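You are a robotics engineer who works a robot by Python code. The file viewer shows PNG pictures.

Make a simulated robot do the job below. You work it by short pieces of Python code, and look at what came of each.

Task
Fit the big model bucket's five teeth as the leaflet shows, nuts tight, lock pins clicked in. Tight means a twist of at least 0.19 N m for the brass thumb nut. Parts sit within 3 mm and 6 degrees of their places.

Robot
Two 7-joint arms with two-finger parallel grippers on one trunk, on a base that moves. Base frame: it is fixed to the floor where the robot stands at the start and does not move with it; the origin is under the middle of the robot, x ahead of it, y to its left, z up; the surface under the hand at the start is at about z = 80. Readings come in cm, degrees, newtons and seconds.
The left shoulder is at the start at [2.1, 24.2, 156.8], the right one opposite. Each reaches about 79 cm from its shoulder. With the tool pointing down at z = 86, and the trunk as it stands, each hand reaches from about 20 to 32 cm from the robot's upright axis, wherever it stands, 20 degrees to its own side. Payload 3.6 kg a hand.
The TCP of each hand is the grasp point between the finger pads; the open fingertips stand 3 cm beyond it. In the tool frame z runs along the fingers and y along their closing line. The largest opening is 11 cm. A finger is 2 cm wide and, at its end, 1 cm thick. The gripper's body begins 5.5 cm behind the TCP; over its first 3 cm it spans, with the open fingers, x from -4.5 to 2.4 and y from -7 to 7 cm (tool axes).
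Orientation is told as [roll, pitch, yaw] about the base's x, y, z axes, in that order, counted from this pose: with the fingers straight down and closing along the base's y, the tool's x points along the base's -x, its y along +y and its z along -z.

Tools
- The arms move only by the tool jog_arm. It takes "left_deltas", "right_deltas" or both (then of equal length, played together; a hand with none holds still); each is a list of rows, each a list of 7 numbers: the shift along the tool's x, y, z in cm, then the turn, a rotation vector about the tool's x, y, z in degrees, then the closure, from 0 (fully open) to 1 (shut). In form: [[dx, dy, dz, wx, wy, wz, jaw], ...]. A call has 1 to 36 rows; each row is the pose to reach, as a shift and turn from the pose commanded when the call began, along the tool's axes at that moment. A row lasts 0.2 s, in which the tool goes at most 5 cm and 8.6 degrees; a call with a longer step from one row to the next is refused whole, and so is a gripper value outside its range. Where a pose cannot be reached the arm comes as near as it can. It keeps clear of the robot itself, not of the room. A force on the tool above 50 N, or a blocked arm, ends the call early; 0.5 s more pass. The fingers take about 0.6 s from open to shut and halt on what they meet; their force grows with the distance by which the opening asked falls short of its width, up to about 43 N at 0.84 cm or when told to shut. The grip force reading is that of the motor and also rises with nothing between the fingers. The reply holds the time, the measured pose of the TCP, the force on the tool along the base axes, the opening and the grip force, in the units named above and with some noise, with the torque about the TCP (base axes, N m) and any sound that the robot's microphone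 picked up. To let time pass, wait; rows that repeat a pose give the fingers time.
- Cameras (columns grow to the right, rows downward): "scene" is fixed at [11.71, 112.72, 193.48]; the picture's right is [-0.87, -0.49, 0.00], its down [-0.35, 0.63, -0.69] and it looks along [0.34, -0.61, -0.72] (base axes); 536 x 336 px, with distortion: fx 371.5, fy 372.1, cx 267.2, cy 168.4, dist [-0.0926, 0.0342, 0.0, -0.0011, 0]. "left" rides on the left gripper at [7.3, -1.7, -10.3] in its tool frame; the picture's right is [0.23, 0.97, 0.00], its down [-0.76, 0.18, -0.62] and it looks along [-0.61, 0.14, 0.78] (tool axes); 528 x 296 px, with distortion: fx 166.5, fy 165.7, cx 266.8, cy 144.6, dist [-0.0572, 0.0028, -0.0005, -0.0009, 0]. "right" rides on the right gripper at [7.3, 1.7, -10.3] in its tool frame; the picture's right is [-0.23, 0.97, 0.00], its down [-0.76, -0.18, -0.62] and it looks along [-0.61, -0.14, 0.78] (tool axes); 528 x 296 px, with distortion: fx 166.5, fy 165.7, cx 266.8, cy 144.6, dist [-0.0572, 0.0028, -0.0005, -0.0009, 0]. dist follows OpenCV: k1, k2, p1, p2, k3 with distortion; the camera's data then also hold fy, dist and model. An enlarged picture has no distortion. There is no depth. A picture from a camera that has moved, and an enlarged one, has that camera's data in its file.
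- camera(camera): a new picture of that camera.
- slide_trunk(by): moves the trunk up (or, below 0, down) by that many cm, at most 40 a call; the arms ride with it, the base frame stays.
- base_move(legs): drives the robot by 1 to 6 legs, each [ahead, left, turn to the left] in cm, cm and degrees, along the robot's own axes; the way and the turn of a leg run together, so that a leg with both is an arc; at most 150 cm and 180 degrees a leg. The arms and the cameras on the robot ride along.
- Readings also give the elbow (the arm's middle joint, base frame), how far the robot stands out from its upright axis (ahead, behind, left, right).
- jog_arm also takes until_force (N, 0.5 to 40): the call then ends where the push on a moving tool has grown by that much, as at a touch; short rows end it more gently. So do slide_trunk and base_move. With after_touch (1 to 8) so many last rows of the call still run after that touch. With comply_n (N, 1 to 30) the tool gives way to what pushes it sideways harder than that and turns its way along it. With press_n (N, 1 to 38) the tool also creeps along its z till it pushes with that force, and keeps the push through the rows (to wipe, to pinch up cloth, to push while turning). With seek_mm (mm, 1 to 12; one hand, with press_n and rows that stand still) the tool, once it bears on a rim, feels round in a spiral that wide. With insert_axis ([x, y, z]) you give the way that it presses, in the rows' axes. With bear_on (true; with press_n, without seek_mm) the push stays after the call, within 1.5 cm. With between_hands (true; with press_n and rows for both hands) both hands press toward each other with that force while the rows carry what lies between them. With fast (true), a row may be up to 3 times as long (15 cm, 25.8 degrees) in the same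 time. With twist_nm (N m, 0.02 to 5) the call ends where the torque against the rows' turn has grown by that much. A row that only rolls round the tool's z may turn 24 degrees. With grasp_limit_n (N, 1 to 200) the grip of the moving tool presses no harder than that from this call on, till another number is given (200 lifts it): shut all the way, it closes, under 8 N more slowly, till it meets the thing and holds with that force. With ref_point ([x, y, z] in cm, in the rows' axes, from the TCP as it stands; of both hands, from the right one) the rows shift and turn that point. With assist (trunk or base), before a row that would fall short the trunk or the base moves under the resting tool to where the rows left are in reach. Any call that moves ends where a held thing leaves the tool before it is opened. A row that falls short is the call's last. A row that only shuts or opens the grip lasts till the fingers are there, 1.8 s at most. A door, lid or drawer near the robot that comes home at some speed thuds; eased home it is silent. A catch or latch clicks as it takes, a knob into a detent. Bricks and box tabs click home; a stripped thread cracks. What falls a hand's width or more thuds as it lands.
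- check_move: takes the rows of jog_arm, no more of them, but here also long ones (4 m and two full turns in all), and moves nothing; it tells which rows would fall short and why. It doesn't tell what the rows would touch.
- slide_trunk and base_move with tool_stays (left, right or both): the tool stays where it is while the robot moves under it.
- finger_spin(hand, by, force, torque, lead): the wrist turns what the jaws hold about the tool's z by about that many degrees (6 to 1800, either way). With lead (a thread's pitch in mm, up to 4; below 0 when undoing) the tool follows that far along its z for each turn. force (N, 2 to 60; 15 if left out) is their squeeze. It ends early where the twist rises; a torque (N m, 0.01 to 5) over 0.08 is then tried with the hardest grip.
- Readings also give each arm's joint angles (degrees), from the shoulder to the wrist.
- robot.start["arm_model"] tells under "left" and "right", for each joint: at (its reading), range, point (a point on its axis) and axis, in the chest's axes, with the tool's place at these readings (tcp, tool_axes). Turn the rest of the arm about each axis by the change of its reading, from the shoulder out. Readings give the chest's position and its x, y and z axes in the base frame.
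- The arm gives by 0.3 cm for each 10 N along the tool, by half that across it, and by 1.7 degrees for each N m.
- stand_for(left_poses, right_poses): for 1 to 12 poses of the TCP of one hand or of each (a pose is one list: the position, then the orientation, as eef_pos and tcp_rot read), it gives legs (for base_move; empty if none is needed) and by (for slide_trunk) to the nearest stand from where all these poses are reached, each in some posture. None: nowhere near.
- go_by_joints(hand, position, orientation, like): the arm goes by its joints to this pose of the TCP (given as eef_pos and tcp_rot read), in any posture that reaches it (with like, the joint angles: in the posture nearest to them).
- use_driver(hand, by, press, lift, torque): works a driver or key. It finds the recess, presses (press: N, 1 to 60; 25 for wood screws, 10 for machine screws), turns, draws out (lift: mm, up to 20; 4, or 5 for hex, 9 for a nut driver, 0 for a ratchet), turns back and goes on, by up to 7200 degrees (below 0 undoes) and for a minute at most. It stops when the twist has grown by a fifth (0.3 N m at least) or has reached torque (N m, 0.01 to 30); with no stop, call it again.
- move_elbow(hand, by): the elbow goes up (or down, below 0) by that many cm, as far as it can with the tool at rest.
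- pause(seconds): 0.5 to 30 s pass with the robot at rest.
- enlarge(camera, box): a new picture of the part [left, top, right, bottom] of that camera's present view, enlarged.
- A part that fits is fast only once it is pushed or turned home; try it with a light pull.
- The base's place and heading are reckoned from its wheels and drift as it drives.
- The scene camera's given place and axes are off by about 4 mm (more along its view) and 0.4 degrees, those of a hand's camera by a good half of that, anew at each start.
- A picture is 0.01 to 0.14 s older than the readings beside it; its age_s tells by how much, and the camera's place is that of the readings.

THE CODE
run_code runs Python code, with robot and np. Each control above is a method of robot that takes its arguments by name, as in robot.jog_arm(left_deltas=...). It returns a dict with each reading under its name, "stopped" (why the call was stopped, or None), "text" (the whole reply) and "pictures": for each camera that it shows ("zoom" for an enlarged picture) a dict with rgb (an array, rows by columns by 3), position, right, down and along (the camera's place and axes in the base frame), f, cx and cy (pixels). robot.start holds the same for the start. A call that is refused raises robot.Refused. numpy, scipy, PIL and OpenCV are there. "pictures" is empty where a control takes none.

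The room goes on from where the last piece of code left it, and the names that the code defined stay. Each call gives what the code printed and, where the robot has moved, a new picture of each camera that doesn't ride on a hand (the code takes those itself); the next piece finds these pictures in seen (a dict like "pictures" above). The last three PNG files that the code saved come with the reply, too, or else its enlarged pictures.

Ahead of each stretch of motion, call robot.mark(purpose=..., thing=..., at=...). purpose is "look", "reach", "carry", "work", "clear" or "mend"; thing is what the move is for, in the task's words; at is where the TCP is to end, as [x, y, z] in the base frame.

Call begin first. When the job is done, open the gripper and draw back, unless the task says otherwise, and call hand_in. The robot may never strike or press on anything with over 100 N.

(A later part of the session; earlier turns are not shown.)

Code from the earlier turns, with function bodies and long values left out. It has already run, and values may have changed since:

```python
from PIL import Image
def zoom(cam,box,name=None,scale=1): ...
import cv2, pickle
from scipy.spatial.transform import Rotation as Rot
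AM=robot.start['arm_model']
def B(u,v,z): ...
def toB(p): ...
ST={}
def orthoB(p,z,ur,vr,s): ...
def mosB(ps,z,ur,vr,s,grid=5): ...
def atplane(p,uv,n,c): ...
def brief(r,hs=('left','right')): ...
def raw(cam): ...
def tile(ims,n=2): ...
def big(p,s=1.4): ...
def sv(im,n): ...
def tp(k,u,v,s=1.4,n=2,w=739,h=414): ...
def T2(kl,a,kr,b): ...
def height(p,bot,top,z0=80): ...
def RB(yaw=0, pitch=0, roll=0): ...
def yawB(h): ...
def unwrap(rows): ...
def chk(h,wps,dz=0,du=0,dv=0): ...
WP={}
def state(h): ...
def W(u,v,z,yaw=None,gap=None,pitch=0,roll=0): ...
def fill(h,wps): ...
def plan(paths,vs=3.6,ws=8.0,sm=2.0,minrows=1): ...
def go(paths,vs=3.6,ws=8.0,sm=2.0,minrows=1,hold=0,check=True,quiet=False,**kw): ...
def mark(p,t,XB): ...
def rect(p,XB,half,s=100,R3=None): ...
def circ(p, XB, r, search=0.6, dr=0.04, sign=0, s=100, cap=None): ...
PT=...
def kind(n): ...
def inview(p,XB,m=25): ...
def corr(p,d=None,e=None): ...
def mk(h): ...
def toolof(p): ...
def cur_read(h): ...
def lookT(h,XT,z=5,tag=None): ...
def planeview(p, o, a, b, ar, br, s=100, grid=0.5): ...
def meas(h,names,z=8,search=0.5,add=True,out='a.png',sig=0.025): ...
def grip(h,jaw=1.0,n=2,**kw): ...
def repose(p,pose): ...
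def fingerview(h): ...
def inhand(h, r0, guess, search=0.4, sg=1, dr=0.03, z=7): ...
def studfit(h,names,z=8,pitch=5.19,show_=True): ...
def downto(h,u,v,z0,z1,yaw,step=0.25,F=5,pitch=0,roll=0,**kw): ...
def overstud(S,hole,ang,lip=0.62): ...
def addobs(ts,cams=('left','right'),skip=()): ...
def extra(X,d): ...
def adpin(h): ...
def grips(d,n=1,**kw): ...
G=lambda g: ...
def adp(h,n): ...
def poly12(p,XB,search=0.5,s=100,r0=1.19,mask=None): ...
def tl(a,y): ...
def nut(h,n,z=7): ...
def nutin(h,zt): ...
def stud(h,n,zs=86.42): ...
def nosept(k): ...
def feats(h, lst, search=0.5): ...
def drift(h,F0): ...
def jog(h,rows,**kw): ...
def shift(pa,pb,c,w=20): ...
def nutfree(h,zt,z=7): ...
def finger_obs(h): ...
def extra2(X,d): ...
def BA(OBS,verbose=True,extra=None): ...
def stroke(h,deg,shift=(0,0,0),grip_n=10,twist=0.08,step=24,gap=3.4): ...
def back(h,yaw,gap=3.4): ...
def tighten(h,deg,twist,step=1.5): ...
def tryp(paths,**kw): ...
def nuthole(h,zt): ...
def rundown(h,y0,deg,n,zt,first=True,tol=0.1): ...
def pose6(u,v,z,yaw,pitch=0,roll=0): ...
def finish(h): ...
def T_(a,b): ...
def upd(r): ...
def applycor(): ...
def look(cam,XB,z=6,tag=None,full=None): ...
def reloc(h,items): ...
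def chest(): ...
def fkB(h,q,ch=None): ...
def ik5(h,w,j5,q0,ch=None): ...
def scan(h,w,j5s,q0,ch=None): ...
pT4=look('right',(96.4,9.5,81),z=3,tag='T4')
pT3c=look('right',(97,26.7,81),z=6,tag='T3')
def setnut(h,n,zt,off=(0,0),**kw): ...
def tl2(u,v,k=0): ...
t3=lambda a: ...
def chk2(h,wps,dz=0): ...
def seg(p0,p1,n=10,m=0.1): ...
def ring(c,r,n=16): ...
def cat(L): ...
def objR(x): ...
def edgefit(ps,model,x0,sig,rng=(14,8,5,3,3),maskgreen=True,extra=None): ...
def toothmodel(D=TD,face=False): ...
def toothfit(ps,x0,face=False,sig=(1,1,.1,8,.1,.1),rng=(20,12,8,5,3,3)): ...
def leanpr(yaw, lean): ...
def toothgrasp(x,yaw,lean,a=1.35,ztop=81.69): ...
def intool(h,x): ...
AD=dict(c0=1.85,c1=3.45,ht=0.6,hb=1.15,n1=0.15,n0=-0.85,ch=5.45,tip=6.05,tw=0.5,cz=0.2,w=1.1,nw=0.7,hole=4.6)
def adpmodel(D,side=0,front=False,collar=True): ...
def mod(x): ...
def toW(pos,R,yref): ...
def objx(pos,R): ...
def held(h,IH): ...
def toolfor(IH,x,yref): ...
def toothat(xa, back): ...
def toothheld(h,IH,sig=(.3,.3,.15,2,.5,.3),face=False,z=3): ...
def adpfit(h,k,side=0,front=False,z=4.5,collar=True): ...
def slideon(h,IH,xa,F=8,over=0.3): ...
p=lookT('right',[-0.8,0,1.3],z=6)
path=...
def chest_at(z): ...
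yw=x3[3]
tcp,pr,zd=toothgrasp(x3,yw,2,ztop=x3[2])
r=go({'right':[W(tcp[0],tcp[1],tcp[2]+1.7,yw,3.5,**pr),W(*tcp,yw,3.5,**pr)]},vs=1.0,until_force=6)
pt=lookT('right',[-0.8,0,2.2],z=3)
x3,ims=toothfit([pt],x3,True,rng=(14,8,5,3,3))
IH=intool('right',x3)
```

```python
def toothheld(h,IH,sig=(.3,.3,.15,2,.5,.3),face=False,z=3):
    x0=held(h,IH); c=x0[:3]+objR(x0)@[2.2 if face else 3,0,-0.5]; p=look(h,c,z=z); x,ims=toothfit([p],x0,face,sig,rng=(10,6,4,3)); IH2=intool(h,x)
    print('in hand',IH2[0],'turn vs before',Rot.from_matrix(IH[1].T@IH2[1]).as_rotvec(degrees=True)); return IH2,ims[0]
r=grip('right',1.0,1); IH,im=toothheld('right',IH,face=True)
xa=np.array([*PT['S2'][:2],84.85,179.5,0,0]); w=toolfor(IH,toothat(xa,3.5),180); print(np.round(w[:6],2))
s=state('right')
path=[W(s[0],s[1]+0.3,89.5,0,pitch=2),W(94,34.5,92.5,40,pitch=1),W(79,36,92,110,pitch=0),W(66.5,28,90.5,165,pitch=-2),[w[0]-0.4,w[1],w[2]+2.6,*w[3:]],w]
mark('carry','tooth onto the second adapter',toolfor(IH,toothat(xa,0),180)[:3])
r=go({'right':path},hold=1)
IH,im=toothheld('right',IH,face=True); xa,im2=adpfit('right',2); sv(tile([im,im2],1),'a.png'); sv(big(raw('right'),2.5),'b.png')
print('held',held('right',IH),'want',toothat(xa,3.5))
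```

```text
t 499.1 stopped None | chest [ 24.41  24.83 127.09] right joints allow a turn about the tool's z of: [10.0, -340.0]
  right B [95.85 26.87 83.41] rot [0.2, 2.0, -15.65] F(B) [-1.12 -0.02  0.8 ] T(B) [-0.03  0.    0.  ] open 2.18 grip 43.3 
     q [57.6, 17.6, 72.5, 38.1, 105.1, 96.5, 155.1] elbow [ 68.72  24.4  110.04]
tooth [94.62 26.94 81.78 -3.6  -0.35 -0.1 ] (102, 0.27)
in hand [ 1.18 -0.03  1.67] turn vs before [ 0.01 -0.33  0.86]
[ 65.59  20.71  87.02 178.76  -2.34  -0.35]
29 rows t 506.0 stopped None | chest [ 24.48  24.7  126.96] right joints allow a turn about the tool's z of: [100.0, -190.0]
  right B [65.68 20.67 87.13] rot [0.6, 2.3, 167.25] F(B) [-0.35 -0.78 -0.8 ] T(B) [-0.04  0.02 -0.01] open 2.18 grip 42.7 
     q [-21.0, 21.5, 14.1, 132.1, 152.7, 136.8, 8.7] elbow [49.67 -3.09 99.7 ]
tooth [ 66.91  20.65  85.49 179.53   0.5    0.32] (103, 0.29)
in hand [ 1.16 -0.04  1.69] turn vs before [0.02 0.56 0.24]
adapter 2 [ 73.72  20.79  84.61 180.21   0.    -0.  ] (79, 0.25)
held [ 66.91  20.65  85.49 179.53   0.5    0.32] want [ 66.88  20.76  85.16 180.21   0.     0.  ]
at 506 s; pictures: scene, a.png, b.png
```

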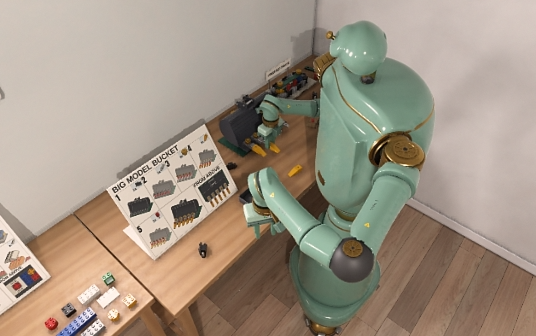

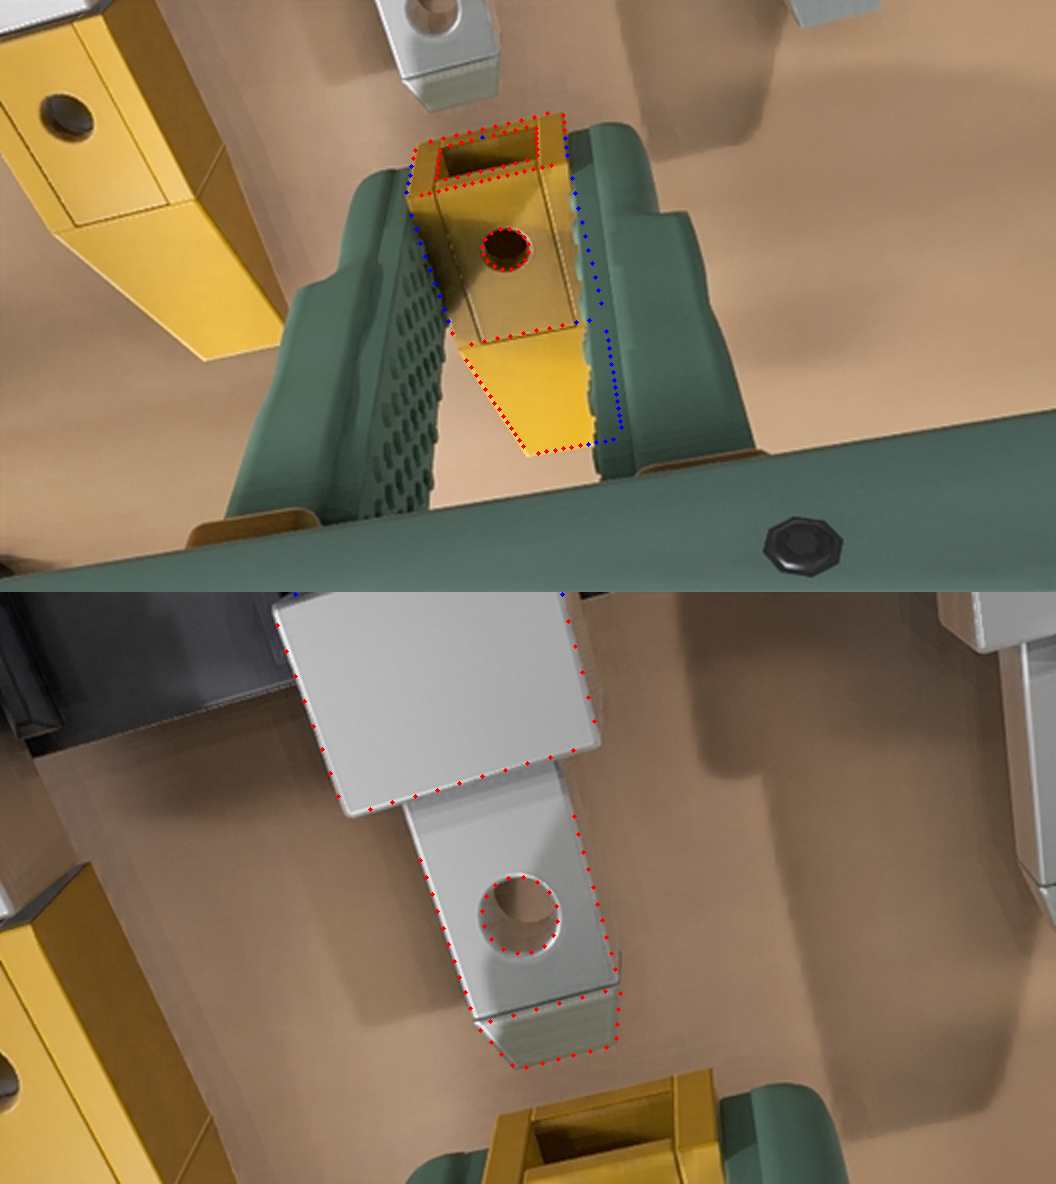

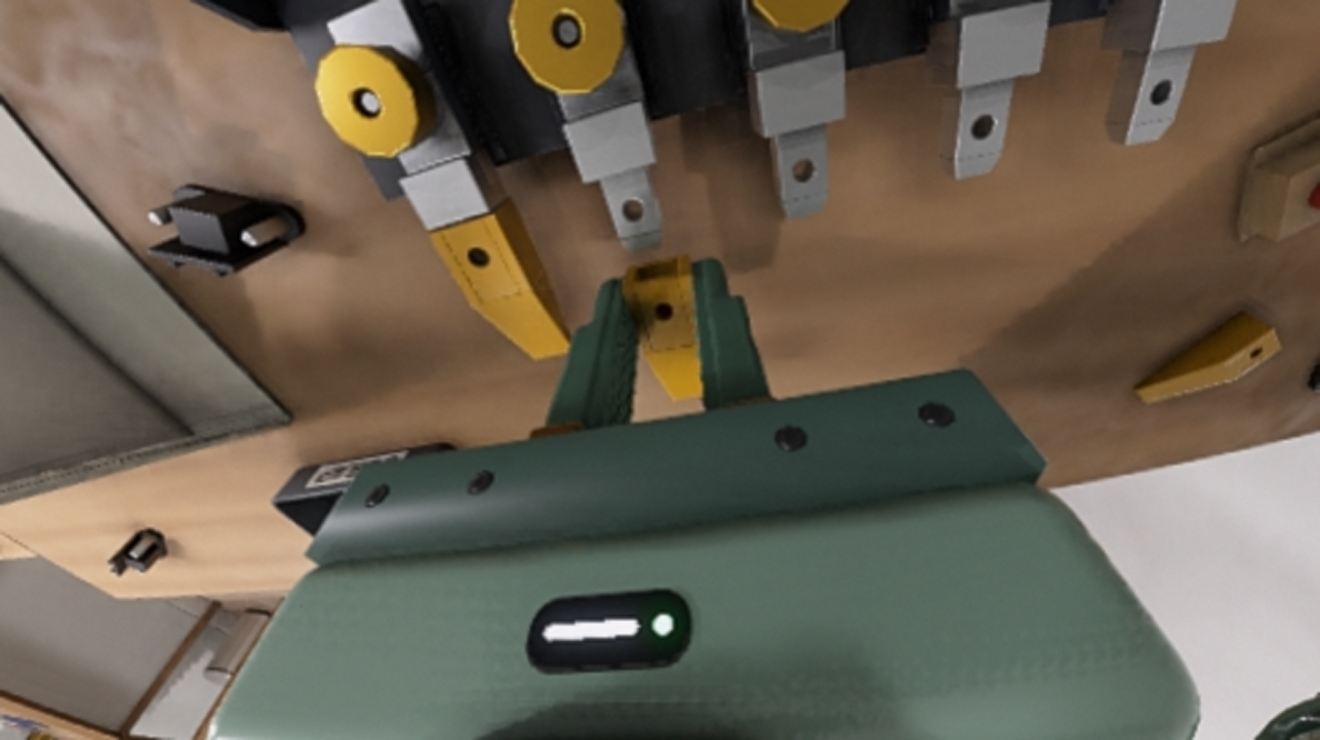

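```python
def nutz(h,ks):
    Xs=[];ds=[]
    for k in ks:
        S=PT['S%d'%k]; p=look(h,(S[0],S[1],86.58),z=5); q=corr(p); uv,X,rr,d=circ(q,[S[0],S[1],86.58],0.325,0.4,0.02); X2,ap,ph,Xh,d2=poly12(q,[S[0],S[1],86.58],0.4); print(k,X,round(rr,3),X2,round(ap,3)); Xs.append(X2); ds+=[cv2.resize(d,(300,300)),d2]
    cam=toB(q['position']); f=5.1936*abs(ks[-1]-ks[0])/np.linalg.norm(Xs[-1]-Xs[0]); z=cam[2]+(86.58-cam[2])*f; print('nut top',round(z,2)); return z,ds
zn,ds=nutz('right',[1,2]); sv(tile(ds,4),'a.png')
def adpfit(h,k,z0,side=0,front=False,z=4.5,collar=True):
    S=PT['S%d'%k]; p=look(h,(S[0]-4.3,S[1],84.9),z=z)
    x,st_,ims=edgefit([p],adpmodel(AD,side,front,collar),[S[0],S[1],z0,179.8,0,0],[.3,.3,.003,3,.02,.02],(22,14,8,5,4,4)); print('adapter',k,x,st_); return x,ims[0]
xa,im=adpfit('right',2,zn-1.75); print('held',held('right',IH),'want',toothat(xa,3.5))
p=look('right',(68,25.9,85),z=3); x1,ims=toothfit([p],[70.35,25.95,zn-1.2,180,3,0],sig=(.3,.3,.1,2,3,.5),rng=(14,8,5,3,3)); sv(ims[0],'b.png')
```

```text
1 [73.79 25.93 86.58] 0.335 [73.79 25.93 86.58] 1.199
2 [73.73 20.76 86.58] 0.335 [73.74 20.76 86.58] 1.207
nut top 86.54
adapter 2 [ 73.77  20.74  84.79 179.94   0.     0.  ] (79, 0.45)
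held [ 66.91  20.65  85.49 179.53   0.5    0.32] want [ 66.92  20.75  85.34 179.94   0.     0.  ]
tooth [ 70.29  25.92  85.35 179.18   1.95   1.62] (96, 0.21)
at 506 s; pictures: a.png, b.png
```

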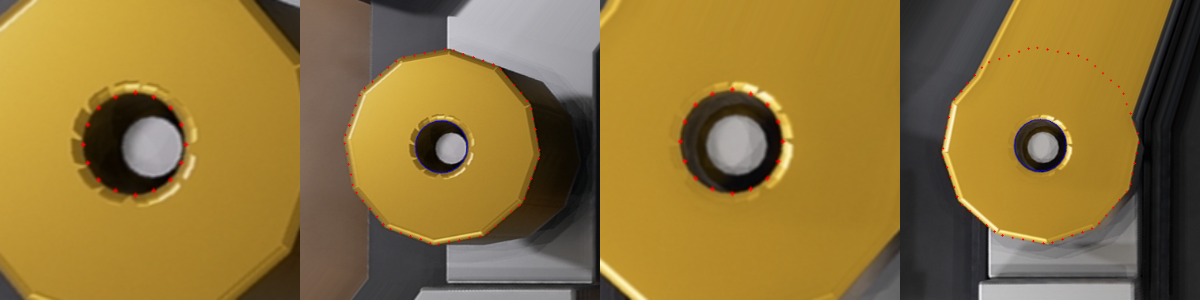

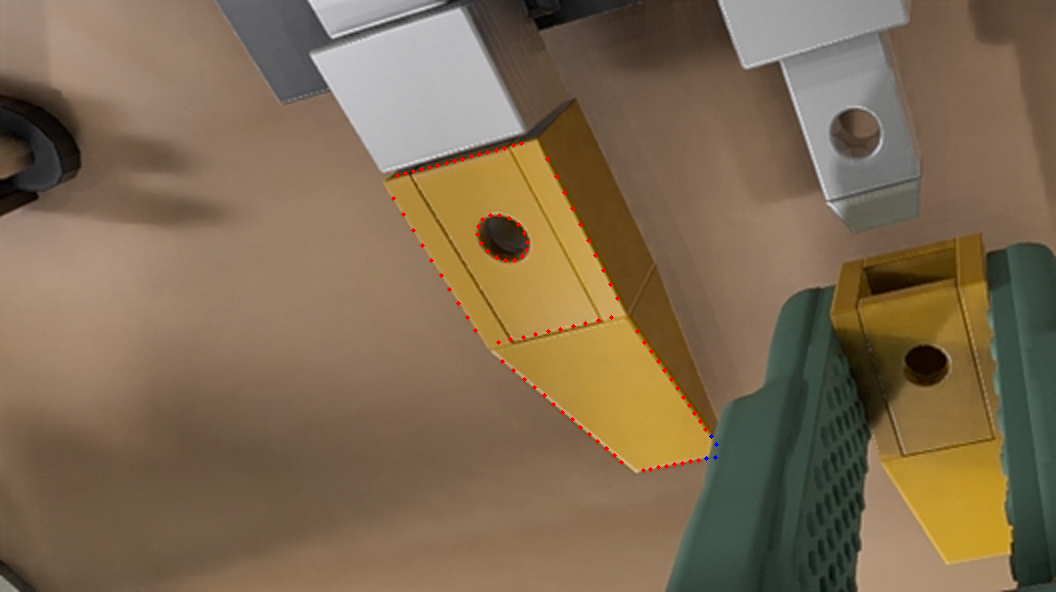

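```python
mark('work','tooth onto the second adapter',toolfor(IH,toothat(xa,0),180)[:3])
r=slideon('right',IH,xa,F=6)
IH,im=toothheld('right',IH); print('held',held('right',IH),'seat',toothat(xa,0)); sv(big(lookT('right',[1,0,1.6],z=5),2),'a.png')
```

```text
to go 3.51
t 510.0 stopped stopped in row 17 (right hand): the force on the tool changed by as much as was asked; the commanded pose now lies on the row's line, as far along as the tool got | chest [ 24.49  24.72 126.91] right joints allow a turn about the tool's z of: [100.0, -180.0] stopped in row 17 (right hand): the force on the tool changed by as much as was asked; the commanded pose now lies on the row's line, as far along as the tool got
  right B [69.1  20.81 86.95] rot [0.1, 1.5, 167.65] F(B) [-1.14 -0.43 -0.6 ] T(B) [-0.04  0.02  0.01] open 2.18 grip 42.9 
     q [-15.7, 20.0, 19.0, 126.4, 150.8, 140.2, -1.4] elbow [50.49 -0.53 98.81]
tooth [ 70.37  20.82  85.37 180.18  -0.29  -0.19] (60, 0.31)
in hand [ 1.24 -0.03  1.62] turn vs before [0.01 0.   0.24]
held [  70.37   20.82   85.37 -179.82   -0.29   -0.19] seat [ 70.42  20.74  85.34 179.94   0.     0.  ]
at 510 s; pictures: scene, a.png
```

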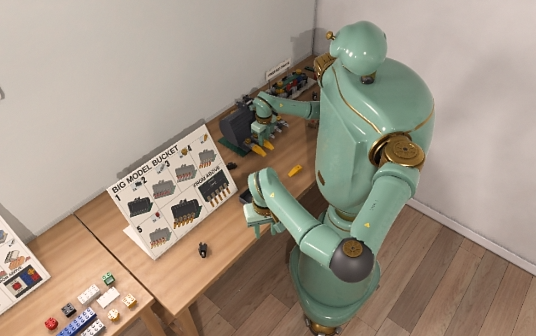

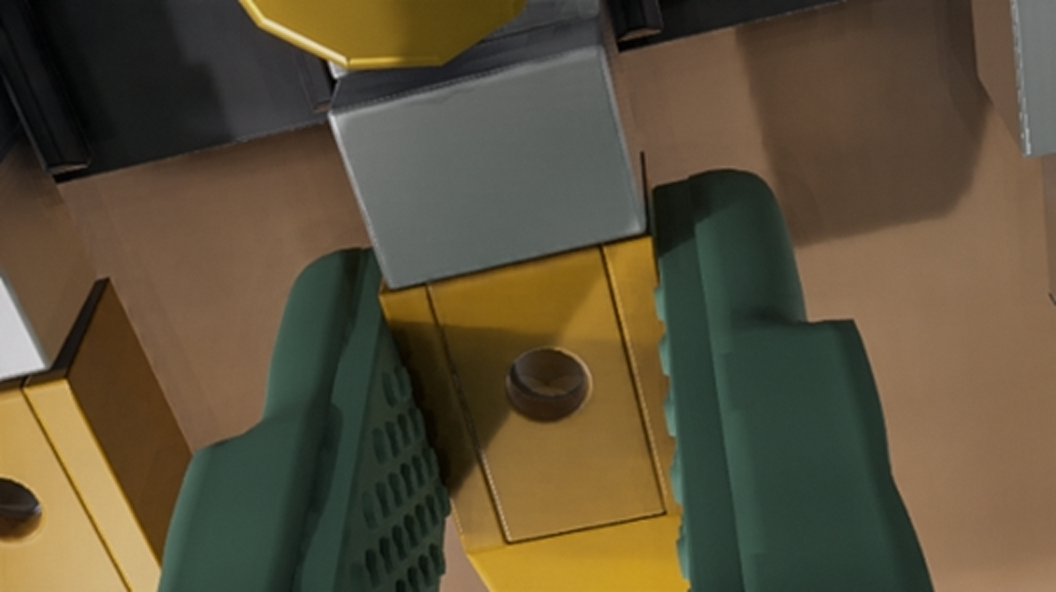

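```python
import inspect
print(state('right'), state('left'))
print(WP)
print({k:v for k,v in ST.items() if k not in ('text','pictures')})
```

```text
[ 69.1   20.81  86.95 178.95  -1.5   -0.13   1.  ] [ 30.1   65.57 104.4  -35.45  -0.28   0.05   0.67]
{'left': array([ 62.  ,  36.  , 101.  , -90.  ,   0.  ,   0.  ,   0.67]), 'right': array([ 69.41,  20.74,  86.99, 178.95,  -1.79,  -0.32,   1.  ])}
{'stopped': "stopped in row 17 (right hand): the force on the tool changed by as much as was asked; the commanded pose now lies on the row's line, as far along as the tool got", 't': 510.0, 'left_eef_pos': [42.365, 58.401, 104.4], 'left_tcp_rot': [0.2, -0.2, -46.75], 'left_wrist_force': [-0.1, 0.7, -0.3], 'left_ft_torque': [-0.01, 0.02, -0.01], 'left_opening': 3.61, 'left_gripper_force': 0.1, 'left_joint angles': [91.6, 48.3, -92.7, 120.1, 118.2, -104.4, 14.6], 'left_elbow': [15.561, 69.732, 125.42], 'right_eef_pos': [71.835, 6.871, 86.95], 'right_tcp_rot': [0.1, 1.5, 167.65], 'right_wrist_force': [-1.2, -0.2, -0.6], 'right_ft_torque': [-0.03, 0.03, 0.01], 'right_opening': 2.18, 'right_gripper_force': 42.9, 'right_joint angles': [-15.7, 20.0, 19.0, 126.4, 150.8, 140.2, -1.4], 'right_elbow': [49.407, -10.417, 98.81], 'trunk travel left (down, up)': [-38.3, 38.1], 'robot x, y, heading': [26.52, 16.99, 44.3], 'stands out': [45.3, 31.4, 51.9, 48.0], 'chest position': [28.855, 19.444, 126.91], 'chest axes': [[0.7147, 0.6944, -0.0839], [-0.6968, 0.7172, -0.0001], [0.0602, 0.0585, 0.9965]], 'left hand out of reach, approached as far as the arm can': 'row 1', "left joints allow a turn about the tool's z of": [220.0, -160.0], "right joints allow a turn about the tool's z of": [100.0, -180.0], 'left_mean force': [-0.18, 0.07, 0.1], 'right_mean force': [0.01, 0.03, 0.08], 'stopped in row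 15 (left hand)': "the force on the tool changed by as much as was asked; the commanded pose now lies on the row's line, as far along as the tool got", 'stopped in row 16 (right hand)': "the force on the tool changed by as much as was asked; the commanded pose now lies on the row's line, as far along as the tool got", 'fingers rolled': 897.0, 'strokes': 7, 'stopped in row 9 (right hand)': 'the torque grew by the amount asked; the commanded pose is now the measured one', 'stopped in row 21 (left hand)': "the force on the tool changed by as much as was asked; the commanded pose now lies on the row's line, as far along as the tool got", 'stopped in row 8 (left hand)': 'the torque grew by the amount asked; the commanded pose is now the measured one', 'stopped in row 7 (left hand)': 'the torque grew by the amount asked; the commanded pose is now the measured one', 'stopped in row 20 (right hand)': "the force on the tool changed by as much as was asked; the commanded pose now lies on the row's line, as far along as the tool got", 'stopped in row 7 (right hand)': 'the torque grew by the amount asked; the commanded pose is now the measured one', 'stopped in row 22 (right hand)': "the force on the tool changed by as much as was asked; the commanded pose now lies on the row's line, as far along as the tool got", 'stopped in row 23 (right hand)': "the force on the tool changed by as much as was asked; the commanded pose now lies on the row's line, as far along as the tool got", 'stopped in row 8 (right hand)': 'the torque grew by the amount asked; the commanded pose is now the measured one', 'stopped in row 10 (right hand)': 'the torque grew by the amount asked; the commanded pose is now the measured one', 'stopped in row 17 (right hand)': "the force on the tool changed by as much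 as was asked; the commanded pose now lies on the row's line, as far along as the tool got"}
at 510 s; pictures: none, as the robot has not moved
```

```python
q0=np.array(ST['right_joint angles'])
print(fkB('right',q0)[2])
for zc in (127,133):
    print('chest',zc)
    scan('right',W(96.8,11,83.3,258.5),[120,135,150,160],q0,chest_at(zc))
    scan('right',W(96.8,11,95,258.5),[120,135,150,160],q0,chest_at(zc))
    scan('right',W(83,8,102,220),[120,135,150,160],q0,chest_at(zc))
    scan('right',W(69,15.4,87,180),[120,135,150,160],q0,chest_at(zc))
```

```text
[[ 39.78  16.28 126.78]
 [ 45.33  12.35 126.78]
 [ 46.16   7.98 118.54]
 [ 50.4   -0.51  98.66]
 [ 57.29   6.23  99.33]
 [ 68.61  20.77 105.99]
 [ 68.76  20.75 100.49]]
chest 127
[96.8, 11, 83.3, 258.5, 0, 0, None]
    [  42.   27.   70.   49.  120.  105. -126.] elbow [ 68.7  16.6 106.4] 
    [  35.   30.   56.   49.  135.  109. -120.] elbow [ 68.1  13.6 105.4] 
    [  29.   35.   44.   49.  150.  109. -113.] elbow [ 68.   10.8 105.3] 
    [  25.   38.   37.   49.  160.  108. -108.] elbow [ 68.1   9.  105.6] 
[96.8, 11, 95, 258.5, 0, 0, None]
    [  34.   34.   49.   68.  120.  145. -139.] elbow [ 68.9  12.3 106.3] 
    [  27.   39.   41.   68.  135.  143. -130.] elbow [ 68.9   9.  106.5] 
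    [  22.   44.   35.   68.  150.  139. -120.] elbow [ 69.    6.2 107.4] 
    [  19.   48.   30.   68.  160.  136. -113.] elbow [ 69.2   4.5 108.2] 
[83, 8, 102, 220, 0, 0, None]
    [ -34.   55.   54.  112.  120.  222. -121.] elbow [ 62.  -10.4 113.3] LIMIT
    [ -20.   48.   52.  112.  135.  193. -102.] elbow [ 61.7  -7.1 108.5] LIMIT
    [-18.  47.  52. 112. 150. 177. -87.] elbow [ 61.7  -6.6 108. ] LIMIT
    [-20.  48.  52. 112. 160. 168. -77.] elbow [ 61.7  -7.1 108.5] LIMIT
[69, 15.4, 87, 180, 0, 0, None]
    [ -8.  -2.  42. 128. 120. 157. -51.] elbow [42.9  7.9 95.9] 
    [-15.   6.  36. 128. 135. 150. -34.] elbow [44.5  3.  97. ] 
    [-20.  14.  31. 128. 150. 142. -16.] elbow [46.5 -1.3 98.7] 
    [-24.  20.  28. 128. 160. 135.  -4.] elbow [ 48.3  -4.  100.3] 
chest 133
[96.8, 11, 83.3, 258.5, 0, 0, None]
    j5 120 none
    j5 135 none
    j5 150 none
    j5 160 none
[96.8, 11, 95, 258.5, 0, 0, None]
    [  38.   28.   59.   57.  120.  122. -130.] elbow [ 68.2  15.  112.6] 
    [  31.   33.   48.   57.  135.  124. -123.] elbow [ 67.9  11.6 112. ] 
    [  25.   38.   38.   57.  150.  123. -115.] elbow [ 68.    8.5 112.3] 
    [  22.   42.   31.   57.  160.  121. -109.] elbow [ 68.2   6.7 112.8] 
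[83, 8, 102, 220, 0, 0, None]
    [ -10.   35.   47.  107.  120.  188. -111.] elbow [ 59.   -2.6 108.8] LIMIT
    [ -9.  35.  47. 107. 135. 173. -96.] elbow [ 59.   -2.5 108.8] LIMIT
    [-12.  37.  46. 107. 150. 161. -81.] elbow [ 59.1  -3.8 109.7] 
    [-15.  40.  45. 107. 160. 154. -72.] elbow [ 59.3  -5.  110.7] 
[69, 15.4, 87, 180, 0, 0, None]
    [  9. -20.  61. 117. 120. 127. -55.] elbow [ 40.5  19.8 103. ] 
    [ -9.  -7.  42. 117. 135. 131. -35.] elbow [ 41.    9.2 101.9] 
    [-17.   5.  32. 117. 150. 127. -16.] elbow [ 43.5   2.1 103. ] 
    [-22.  13.  26. 117. 160. 122.  -3.] elbow [ 45.7  -1.7 104.5]
at 510 s; pictures: none, as the robot has not moved
```

```python
for zc in (130,131):
    print('chest',zc)
    scan('right',W(96.8,11,83.3,258.5),[135,150,160],q0,chest_at(zc))
    scan('right',W(96.8,11,83.3,258.5,pitch=-6),[135,150,160],q0,chest_at(zc))
    scan('right',W(82,7,100.5,220),[135,150,160],q0,chest_at(zc))
    scan('right',W(82,7,100.5,220,pitch=-10),[135,150,160],q0,chest_at(zc))
    scan('right',W(75,11,97,195),[135,150,160],q0,chest_at(zc))
    scan('right',W(66,15.4,87,180),[135,150,160],q0,chest_at(zc))
    scan('right',W(66,15.4,92,180),[135,150,160],q0,chest_at(zc))
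print(np.array(AM['right']['range']))
p=raw('scene'); im=Image.fromarray(p['rgb']) if 'Image' in globals() else None
sv(cv2.resize(p['rgb'],None,fx=2,fy=2),'a.png')
sv(pT4['rgb'],'b.png')
```

```text
chest 130
[96.8, 11, 83.3, 258.5, 0, 0, None]
    [  37.   32.   60.   37.  135.   97. -115.] elbow [ 68.9  13.5 109.8] 
    [  32.   35.   47.   37.  150.   98. -109.] elbow [ 68.8  11.5 109.5] 
    [  30.   37.   38.   37.  160.   97. -105.] elbow [ 68.8  10.2 109.6] 
[96.8, 11, 83.3, 258.5, -6, 0, None]
    [  34.   26.   64.   49.  135.   95. -117.] elbow [ 66.6  14.8 107.4] 
    [  27.   30.   50.   49.  150.   96. -109.] elbow [ 66.3  11.7 106.9] 
    [  23.   33.   41.   49.  160.   96. -104.] elbow [ 66.3   9.7 107. ] 
[82, 7, 100.5, 220, 0, 0, None]
    [-14.  37.  50. 111. 135. 179. -99.] elbow [ 58.6  -4.5 106.9] LIMIT
    [-16.  38.  50. 111. 150. 166. -84.] elbow [ 58.7  -5.3 107.5] LIMIT
    [-19.  40.  49. 111. 160. 158. -75.] elbow [ 58.8  -6.2 108.4] 
[82, 7, 100.5, 220, -10, 0, None]
    [-10.  27.  54. 119. 135. 165. -94.] elbow [ 55.8  -1.3 103.6] LIMIT
    [-15.  31.  52. 119. 150. 154. -79.] elbow [ 55.9  -3.6 104.9] 
    [-19.  33.  52. 119. 160. 147. -69.] elbow [ 56.   -5.4 106.2] 
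[75, 11, 97, 195, 0, 0, None]
    [-17.  26.  43. 125. 135. 173. -61.] elbow [ 53.1  -3.4 103.7] LIMIT
    [-20.  28.  43. 125. 150. 161. -46.] elbow [ 53.5  -4.7 104.7] 
    [-23.  31.  42. 125. 160. 153. -36.] elbow [ 54.   -6.1 105.8] 
[66, 15.4, 87, 180, 0, 0, None]
    [-16.  -5.  37. 127. 135. 139. -32.] elbow [39.5  5.7 99.7] 
    [-23.   7.  29. 127. 150. 133. -13.] elbow [ 42.3  -0.6 101.3] 
    [-27.  15.  24. 127. 160. 127.   0.] elbow [ 44.8  -4.1 102.9] 
[66, 15.4, 92, 180, 0, 0, None]
    [-21.   8.  32. 135. 135. 155. -29.] elbow [ 43.8  -0.2 101. ] 
    [-26.  16.  28. 135. 150. 146. -12.] elbow [ 45.9  -3.8 102.8] 
    [-29.  22.  26. 135. 160. 138.   0.] elbow [ 47.8  -6.1 104.4] 
chest 131
[96.8, 11, 83.3, 258.5, 0, 0, None]
    [  39.   33.   62.   32.  135.   92. -112.] elbow [ 69.5  13.2 111.6] 
    [  34.   36.   47.   32.  150.   93. -108.] elbow [ 69.3  11.6 111.3] 
    [  32.   38.   38.   32.  160.   93. -104.] elbow [ 69.3  10.6 111.3] 
[96.8, 11, 83.3, 258.5, -6, 0, None]
    [  35.   26.   65.   45.  135.   91. -115.] elbow [ 66.9  14.7 108.8] 
    [  28.   30.   51.   45.  150.   93. -108.] elbow [ 66.5  11.8 108.3] 
    [  25.   33.   42.   45.  160.   93. -103.] elbow [ 66.5  10.  108.4] 
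[82, 7, 100.5, 220, 0, 0, None]
    [-13.  35.  50. 110. 135. 176. -98.] elbow [ 58.1  -3.7 107.1] LIMIT
    [-15.  37.  49. 110. 150. 164. -83.] elbow [ 58.3  -4.8 107.9] 
    [-18.  39.  48. 110. 160. 156. -74.] elbow [ 58.4  -5.9 108.8] 
[82, 7, 100.5, 220, -10, 0, None]
    [ -8.  25.  53. 118. 135. 162. -93.] elbow [ 55.3  -0.4 103.9] 
    [-14.  29.  52. 118. 150. 152. -78.] elbow [ 55.4  -3.1 105.4] 
    [-18.  32.  51. 118. 160. 145. -68.] elbow [ 55.6  -5.1 106.7] 
[75, 11, 97, 195, 0, 0, None]
    [-16.  24.  43. 123. 135. 170. -61.] elbow [ 52.4  -2.5 104. ] LIMIT
    [-19.  27.  42. 123. 150. 158. -46.] elbow [ 52.9  -4.2 105.1] 
    [-22.  30.  41. 123. 160. 151. -36.] elbow [ 53.4  -5.7 106.3] 
[66, 15.4, 87, 180, 0, 0, None]
    [-15.  -7.  38. 125. 135. 136. -33.] elbow [ 38.9   6.8 100.5] 
    [-23.   5.  29. 125. 150. 130. -13.] elbow [ 41.8  -0.  102. ] 
    [-27.  14.  24. 125. 160. 124.   0.] elbow [ 44.4  -3.8 103.7] 
[66, 15.4, 92, 180, 0, 0, None]
    [-20.   6.  32. 133. 135. 152. -29.] elbow [ 42.9   0.7 101.6] 
    [-25.  14.  28. 133. 150. 143. -12.] elbow [ 45.3  -3.3 103.4] 
    [-29.  20.  25. 133. 160. 136.   1.] elbow [ 47.3  -5.9 105.1] 
[[ -66.  170.]
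 [ -23.  147.]
 [-147.  147.]
 [   2.  144.]
 [-164.  164.]
 [-164.  164.]
 [-172.  172.]]
at 510 s; pictures: a.png, b.png
```

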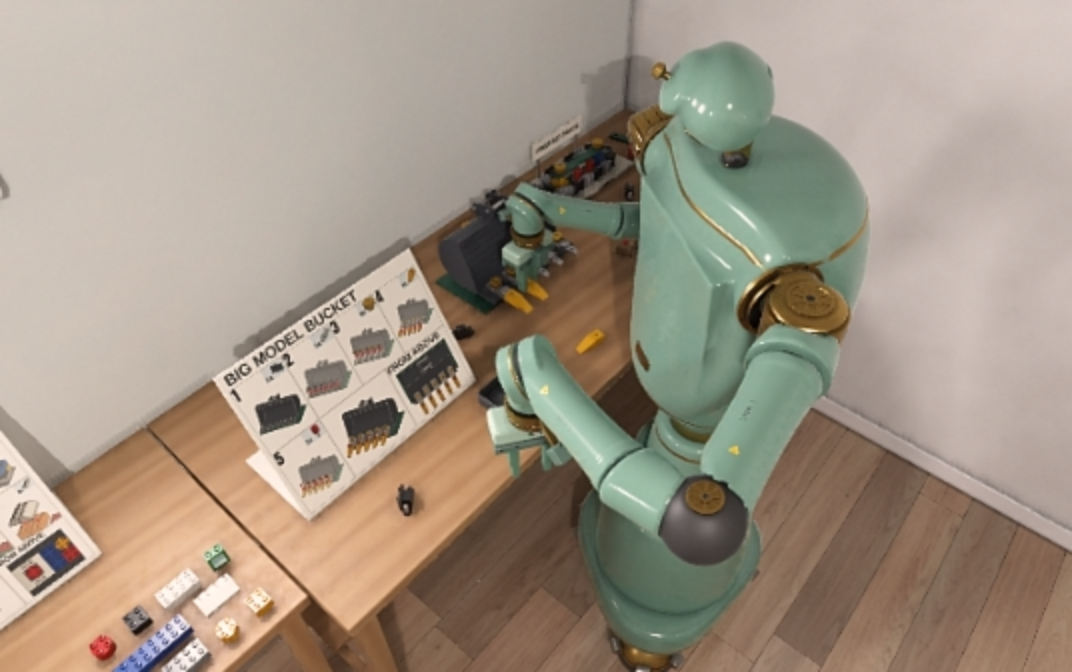

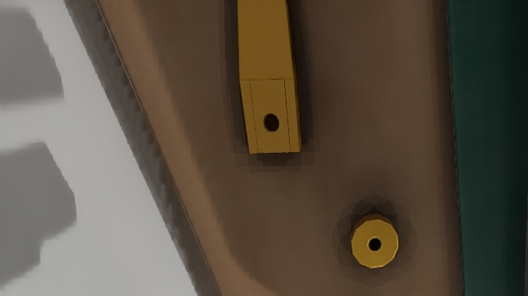

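```python
mark('clear','tooth on adapter 2',(69.1,20.8,91))
grip('right',G(3.4),1)
r=upd(robot.slide_trunk(by=4)); brief(r,['right','left']); print(ST['chest position'],ST['right_joint angles'])
WP['right'][:6]=state('right')[:6]
pa={'right':[W(69.8,17,95.5,186,3.5,pitch=-3),W(74,10,99.8,202,pitch=-8),W(82,6.5,101,225,pitch=-10),W(90,8,100,250,pitch=-5),W(95.5,10.5,95,258.5),W(96.6,11,90.5,258.5)]}
print(tryp(pa))
p=look('right',(68.5,22,85),z=2.5); sv(p['rgb'],'a.png')
```

```text
t 510.5 stopped None | chest [ 24.51  24.72 126.91] right joints allow a turn about the tool's z of: [100.0, -180.0]
  right B [69.14 20.84 86.92] rot [0.1, 1.5, 167.65] F(B) [ 0.16 -0.78 -1.1 ] T(B) [-0.02 -0.02  0.01] open 3.38 grip 0.1 
     q [-15.6, 20.0, 18.9, 126.3, 150.8, 140.2, -1.4] elbow [50.54 -0.39 98.7 ]
t 511.7 stopped None | chest [ 23.99  24.12 130.84] 
  right B [69.19 20.9  90.89] rot [0.2, 1.5, 167.65] F(B) [-0.82  0.04 -0.4 ] T(B) [ 0.   -0.02 -0.01] open 3.38 grip 0.1 
     q [-10.2, 7.9, 25.0, 125.0, 130.5, 150.8, -24.1] elbow [ 46.73   4.69 100.28]
  left B [ 30.07  65.73 108.41] rot [0.2, -0.2, -46.75] F(B) [-0.39 -0.08  0.4 ] T(B) [0.02 0.02 0.03] open 3.61 grip 0.1 
     q [92.4, 47.6, -95.5, 118.1, 118.0, -102.0, 12.2] elbow [  1.59  70.55 130.2 ]
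[28.249, 18.952, 130.84] [-10.2, 7.9, 25.0, 125.0, 130.5, 150.8, -24.1]
every row is in reach
at 512 s; pictures: scene, a.png
```

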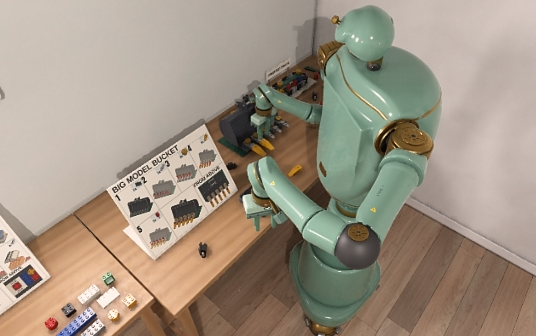

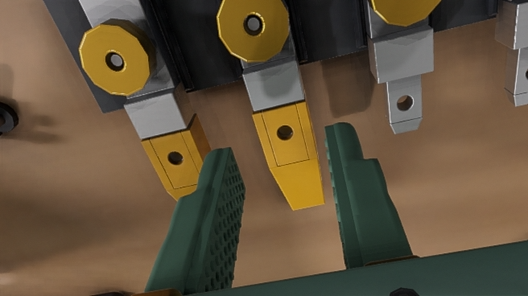

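```python
mark('reach','tooth behind the bucket',(96.8,11,83.3))
r=go(pa)
p=look('right',(96.6,9.5,81.5),z=3)
x,ims=toothfit([p],[97.03,12.3,81.8,-101.5,0,0],False)
sv(ims[0],'a.png'); sv(raw('right')['rgb'],'b.png')
```

```text
16 rows t 515.3 stopped None | chest [ 23.98  24.1  130.84] right joints allow a turn about the tool's z of: [300.0, -60.0]
  right B [96.47 10.77 90.64] rot [0.0, 0.2, -112.95] F(B) [ 0.37  0.18 -0.3 ] T(B) [0.01 0.   0.02] open 3.38 grip 0.0 
     q [28.3, 34.0, 45.6, 55.7, 142.8, 119.4, -118.3] elbow [ 67.56  10.77 109.4 ]
tooth [  97.01   12.25   81.8  -102.13   -0.      0.  ] (100, 0.25)
at 515 s; pictures: scene, a.png, b.png
```

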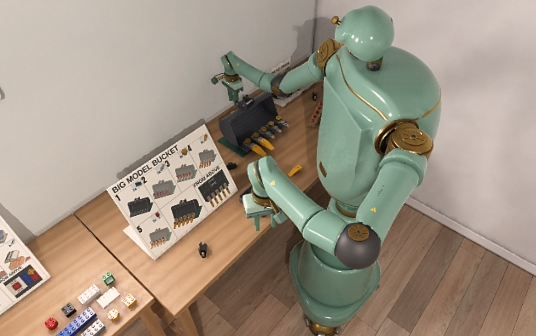

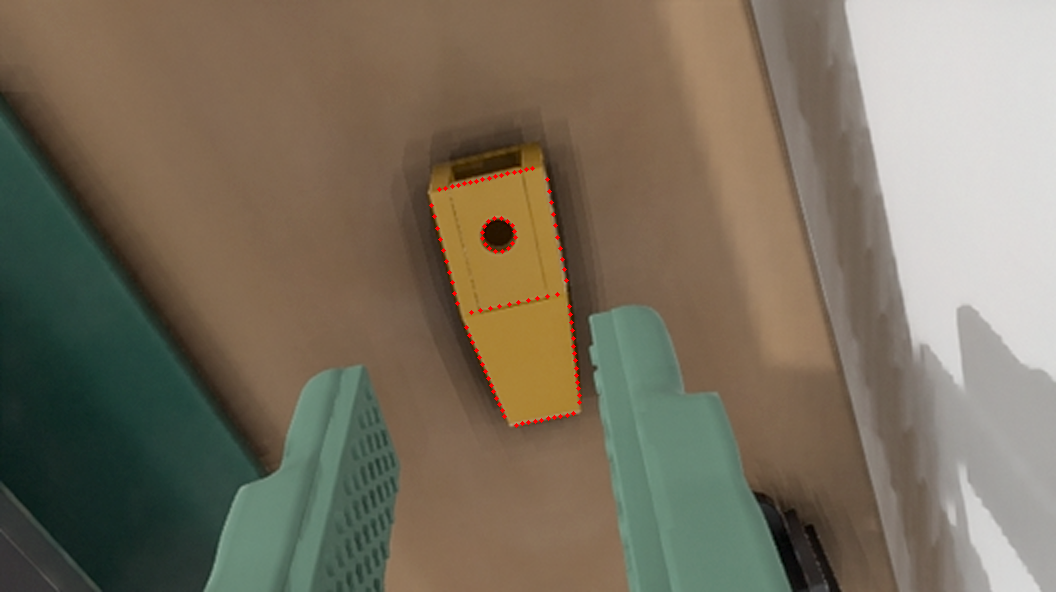

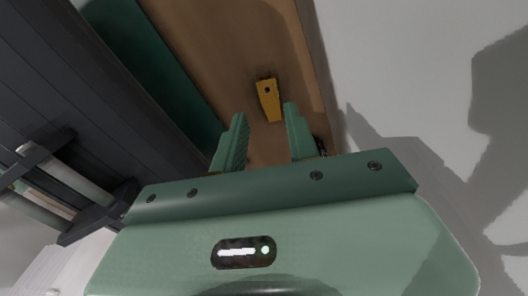

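```python
yaw=x[3]+360
tcp,pr,zd=toothgrasp(x,yaw,0,ztop=x[2]); print(tcp,pr,zd)
r=go({'right':[W(tcp[0],tcp[1],tcp[2]+3.5,yaw,3.5),W(*tcp,yaw)]},vs=1.5,until_force=6)
p=look('right',(96.6,9.8,81.5),z=3)
x2,ims=toothfit([p],x,True,rng=(10,6,4,3))
IH=intool('right',x2); print(IH[0])
sv(ims[0],'a.png')
```

```text
[96.73 10.93 83.45] {'pitch': np.float64(-0.0), 'roll': np.float64(-0.0)} [ 0.  0. -1.]
7 rows t 518.7 stopped None | chest [ 23.99  24.11 130.84] right joints allow a turn about the tool's z of: [290.0, -70.0]
  right B [96.8  11.04 83.37] rot [0.3, -0.2, -112.85] F(B) [-0.14  0.18 -0.9 ] T(B) [-0.02 -0.01 -0.01] open 3.38 grip 0.2 
     q [35.5, 33.9, 53.2, 34.2, 143.3, 94.2, -110.1] elbow [ 69.19  12.29 110.79]
tooth [  97.01   12.37   81.66 -101.75   -0.     -0.  ] (150, 0.27)
[ 1.35 -0.07  1.71]
at 519 s; pictures: scene, a.png
```

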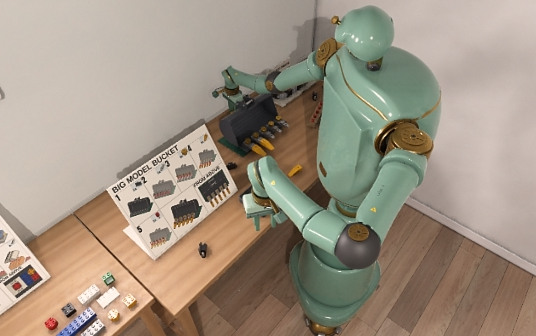

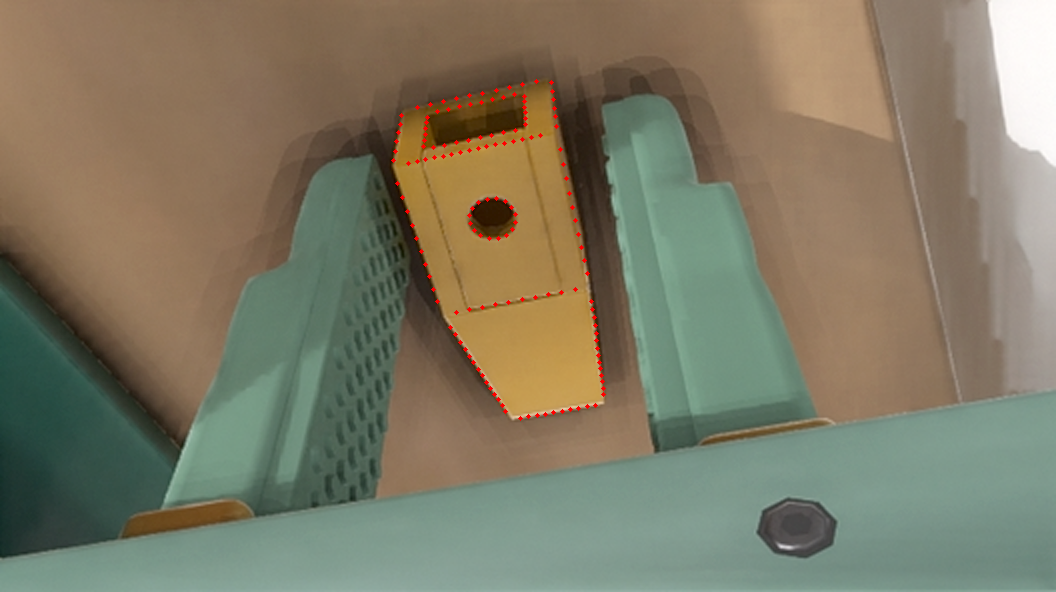

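```python
grip('right',1.0,1)
IH,im=toothheld('right',IH,face=True); sv(im,'a.png')
xa=np.array([*PT['S3'][:2],84.8,179.8,0,0]); w=toolfor(IH,toothat(xa,3.5),180); print(w)
pa={'right':[W(96.5,11,90,258),W(94.5,10,96,256),W(90,8,100.5,248,pitch=-5),W(82,6.5,101.5,225,pitch=-10),W(73,10,99.5,200,pitch=-8),W(w[0]+1,w[1]-0.8,93.5,184,pitch=-2),W(w[0],w[1],w[2]+3,w[3],pitch=w[4],roll=w[5]),W(*w[:4],pitch=w[4],roll=w[5])]}
print(tryp(pa))
```

```text
t 519.2 stopped None | chest [ 24.    24.11 130.84] right joints allow a turn about the tool's z of: [290.0, -70.0]
  right B [96.83 11.07 83.4 ] rot [0.3, -0.2, -112.85] F(B) [-0.45  0.22  0.  ] T(B) [ 0.02 -0.01  0.  ] open 2.16 grip 43.1 
     q [35.6, 34.0, 53.1, 34.2, 143.3, 94.2, -110.1] elbow [ 69.07  12.79 110.93]
tooth [  97.09   12.3    81.69 -101.91   -0.15    0.  ] (105, 0.25)
in hand [ 1.26 -0.    1.7 ] turn vs before [ 0.01 -0.15 -0.16]
[65.50177522212859, 15.470964261741662, 87.05514443886102, np.float64(180.1612689759528), np.float64(0.046753494630537774), np.float64(-0.29643351058063316), None]
every row is in reach
at 519 s; pictures: scene, a.png
```

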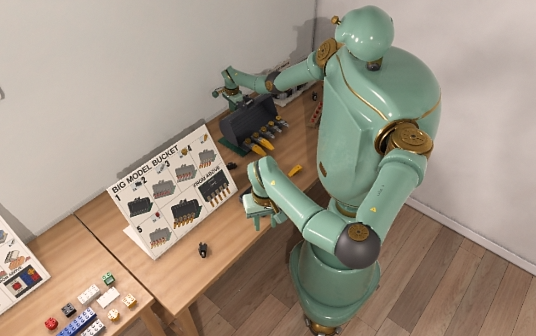

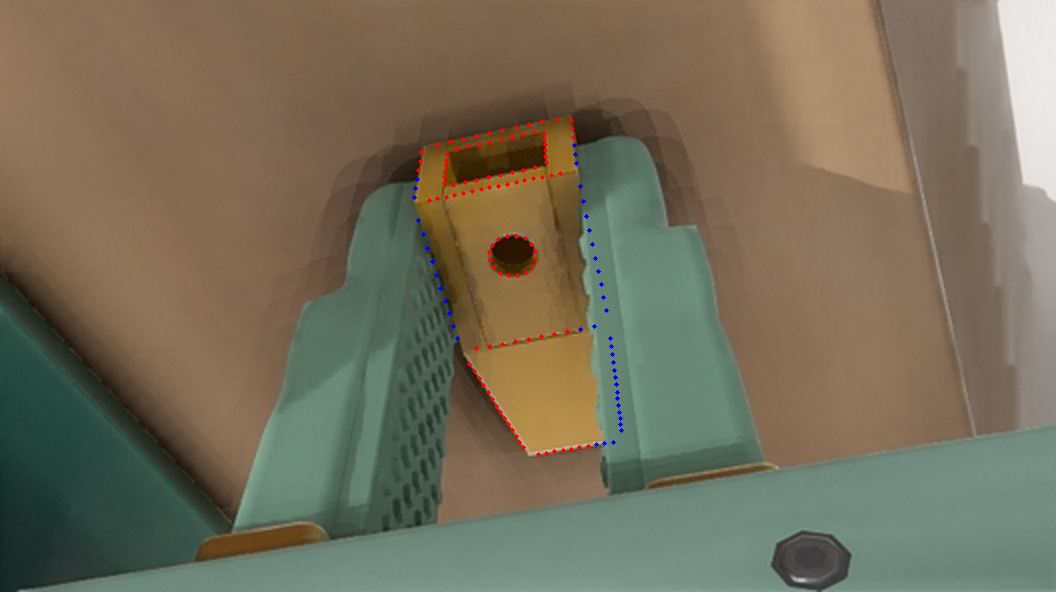

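```python
mark('carry','tooth to adapter 3',(69.0,15.45,87.0))
r=go(pa,vs=3.4)
IH,im0=toothheld('right',IH,face=True)
zn,ds=nutz('right',[2,4])
xa,im=adpfit('right',3,zn-1.75)
print(held('right',IH), toothat(xa,3.5))
sv(im0,'a.png'); sv(im,'b.png')
```

```text
19 rows t 524.7 stopped None | chest [ 23.98  24.12 130.83] right joints allow a turn about the tool's z of: [270.0, -80.0]
  right B [65.59 15.59 87.12] rot [0.3, -0.1, 168.35] F(B) [ 0.25 -0.25 -0.6 ] T(B) [-0.02 -0.01 -0.05] open 2.16 grip 43.1 
     q [78.3, -15.3, 135.3, 126.4, 114.2, 75.0, -94.3] elbow [ 56.61  38.96 120.99]
tooth [ 66.8   15.6   85.32 180.07   0.1    0.02] (106, 0.27)
in hand [ 1.22 -0.02  1.79] turn vs before [0.02 0.15 0.79]
2 [73.84 20.64 86.58] 0.33 [73.84 20.65 86.58] 1.199
4 [73.86  9.9  86.58] 0.32 [73.94  9.68 86.58] 1.287
nut top 87.16
adapter 3 [ 73.61  15.26  85.41 177.35   0.     0.  ] (58, 1.24)
[  66.8    15.6    85.32 -179.93    0.1     0.02] [ 66.77  15.57  85.96 177.35   0.     0.  ]
at 525 s; pictures: scene, a.png, b.png
```

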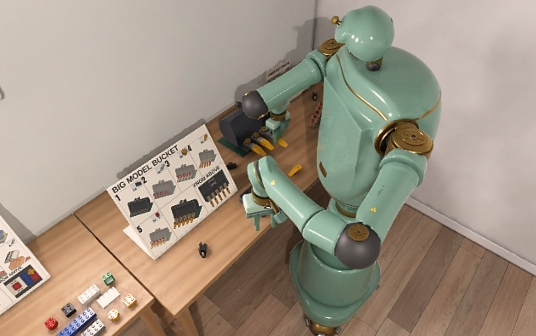

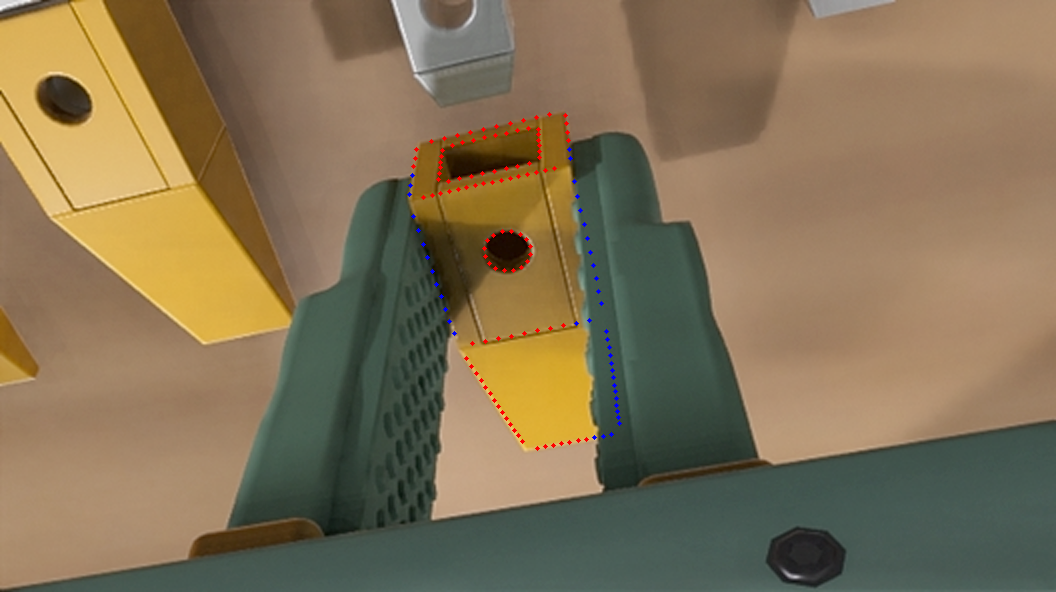

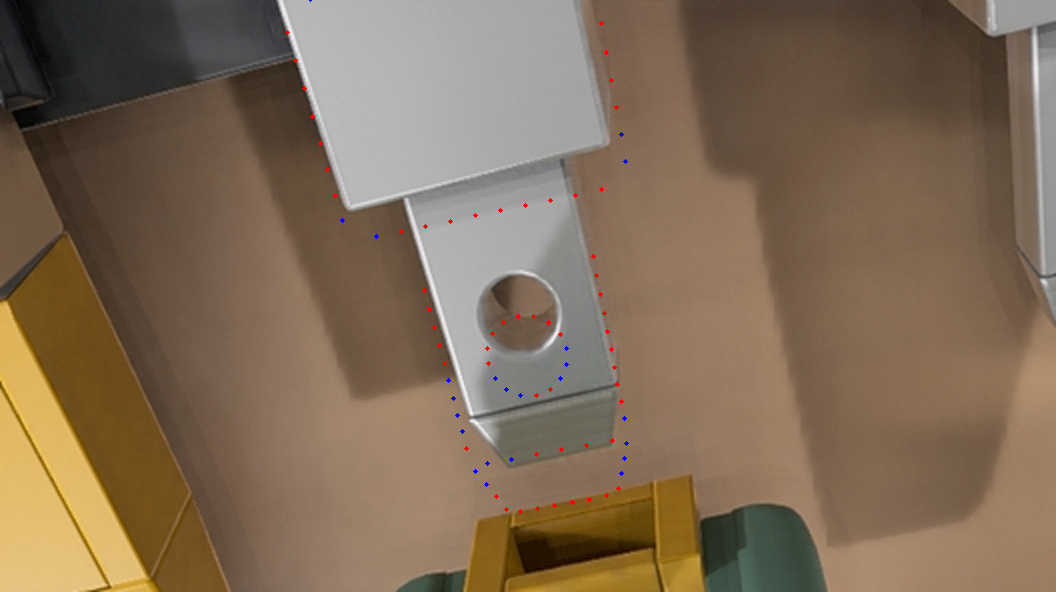

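```python
sv(tile(ds),'a.png') if False else None
print([d.shape for d in ds])
sv(np.hstack([cv2.resize(d,(300,300)) for d in ds]),'a.png')
sv(cv2.resize(raw('right')['rgb'],None,fx=2,fy=2),'b.png')
```

```text
[(300, 300, 3), (300, 300, 3), (300, 300, 3), (300, 300, 3)]
at 525 s; pictures: a.png, b.png
```

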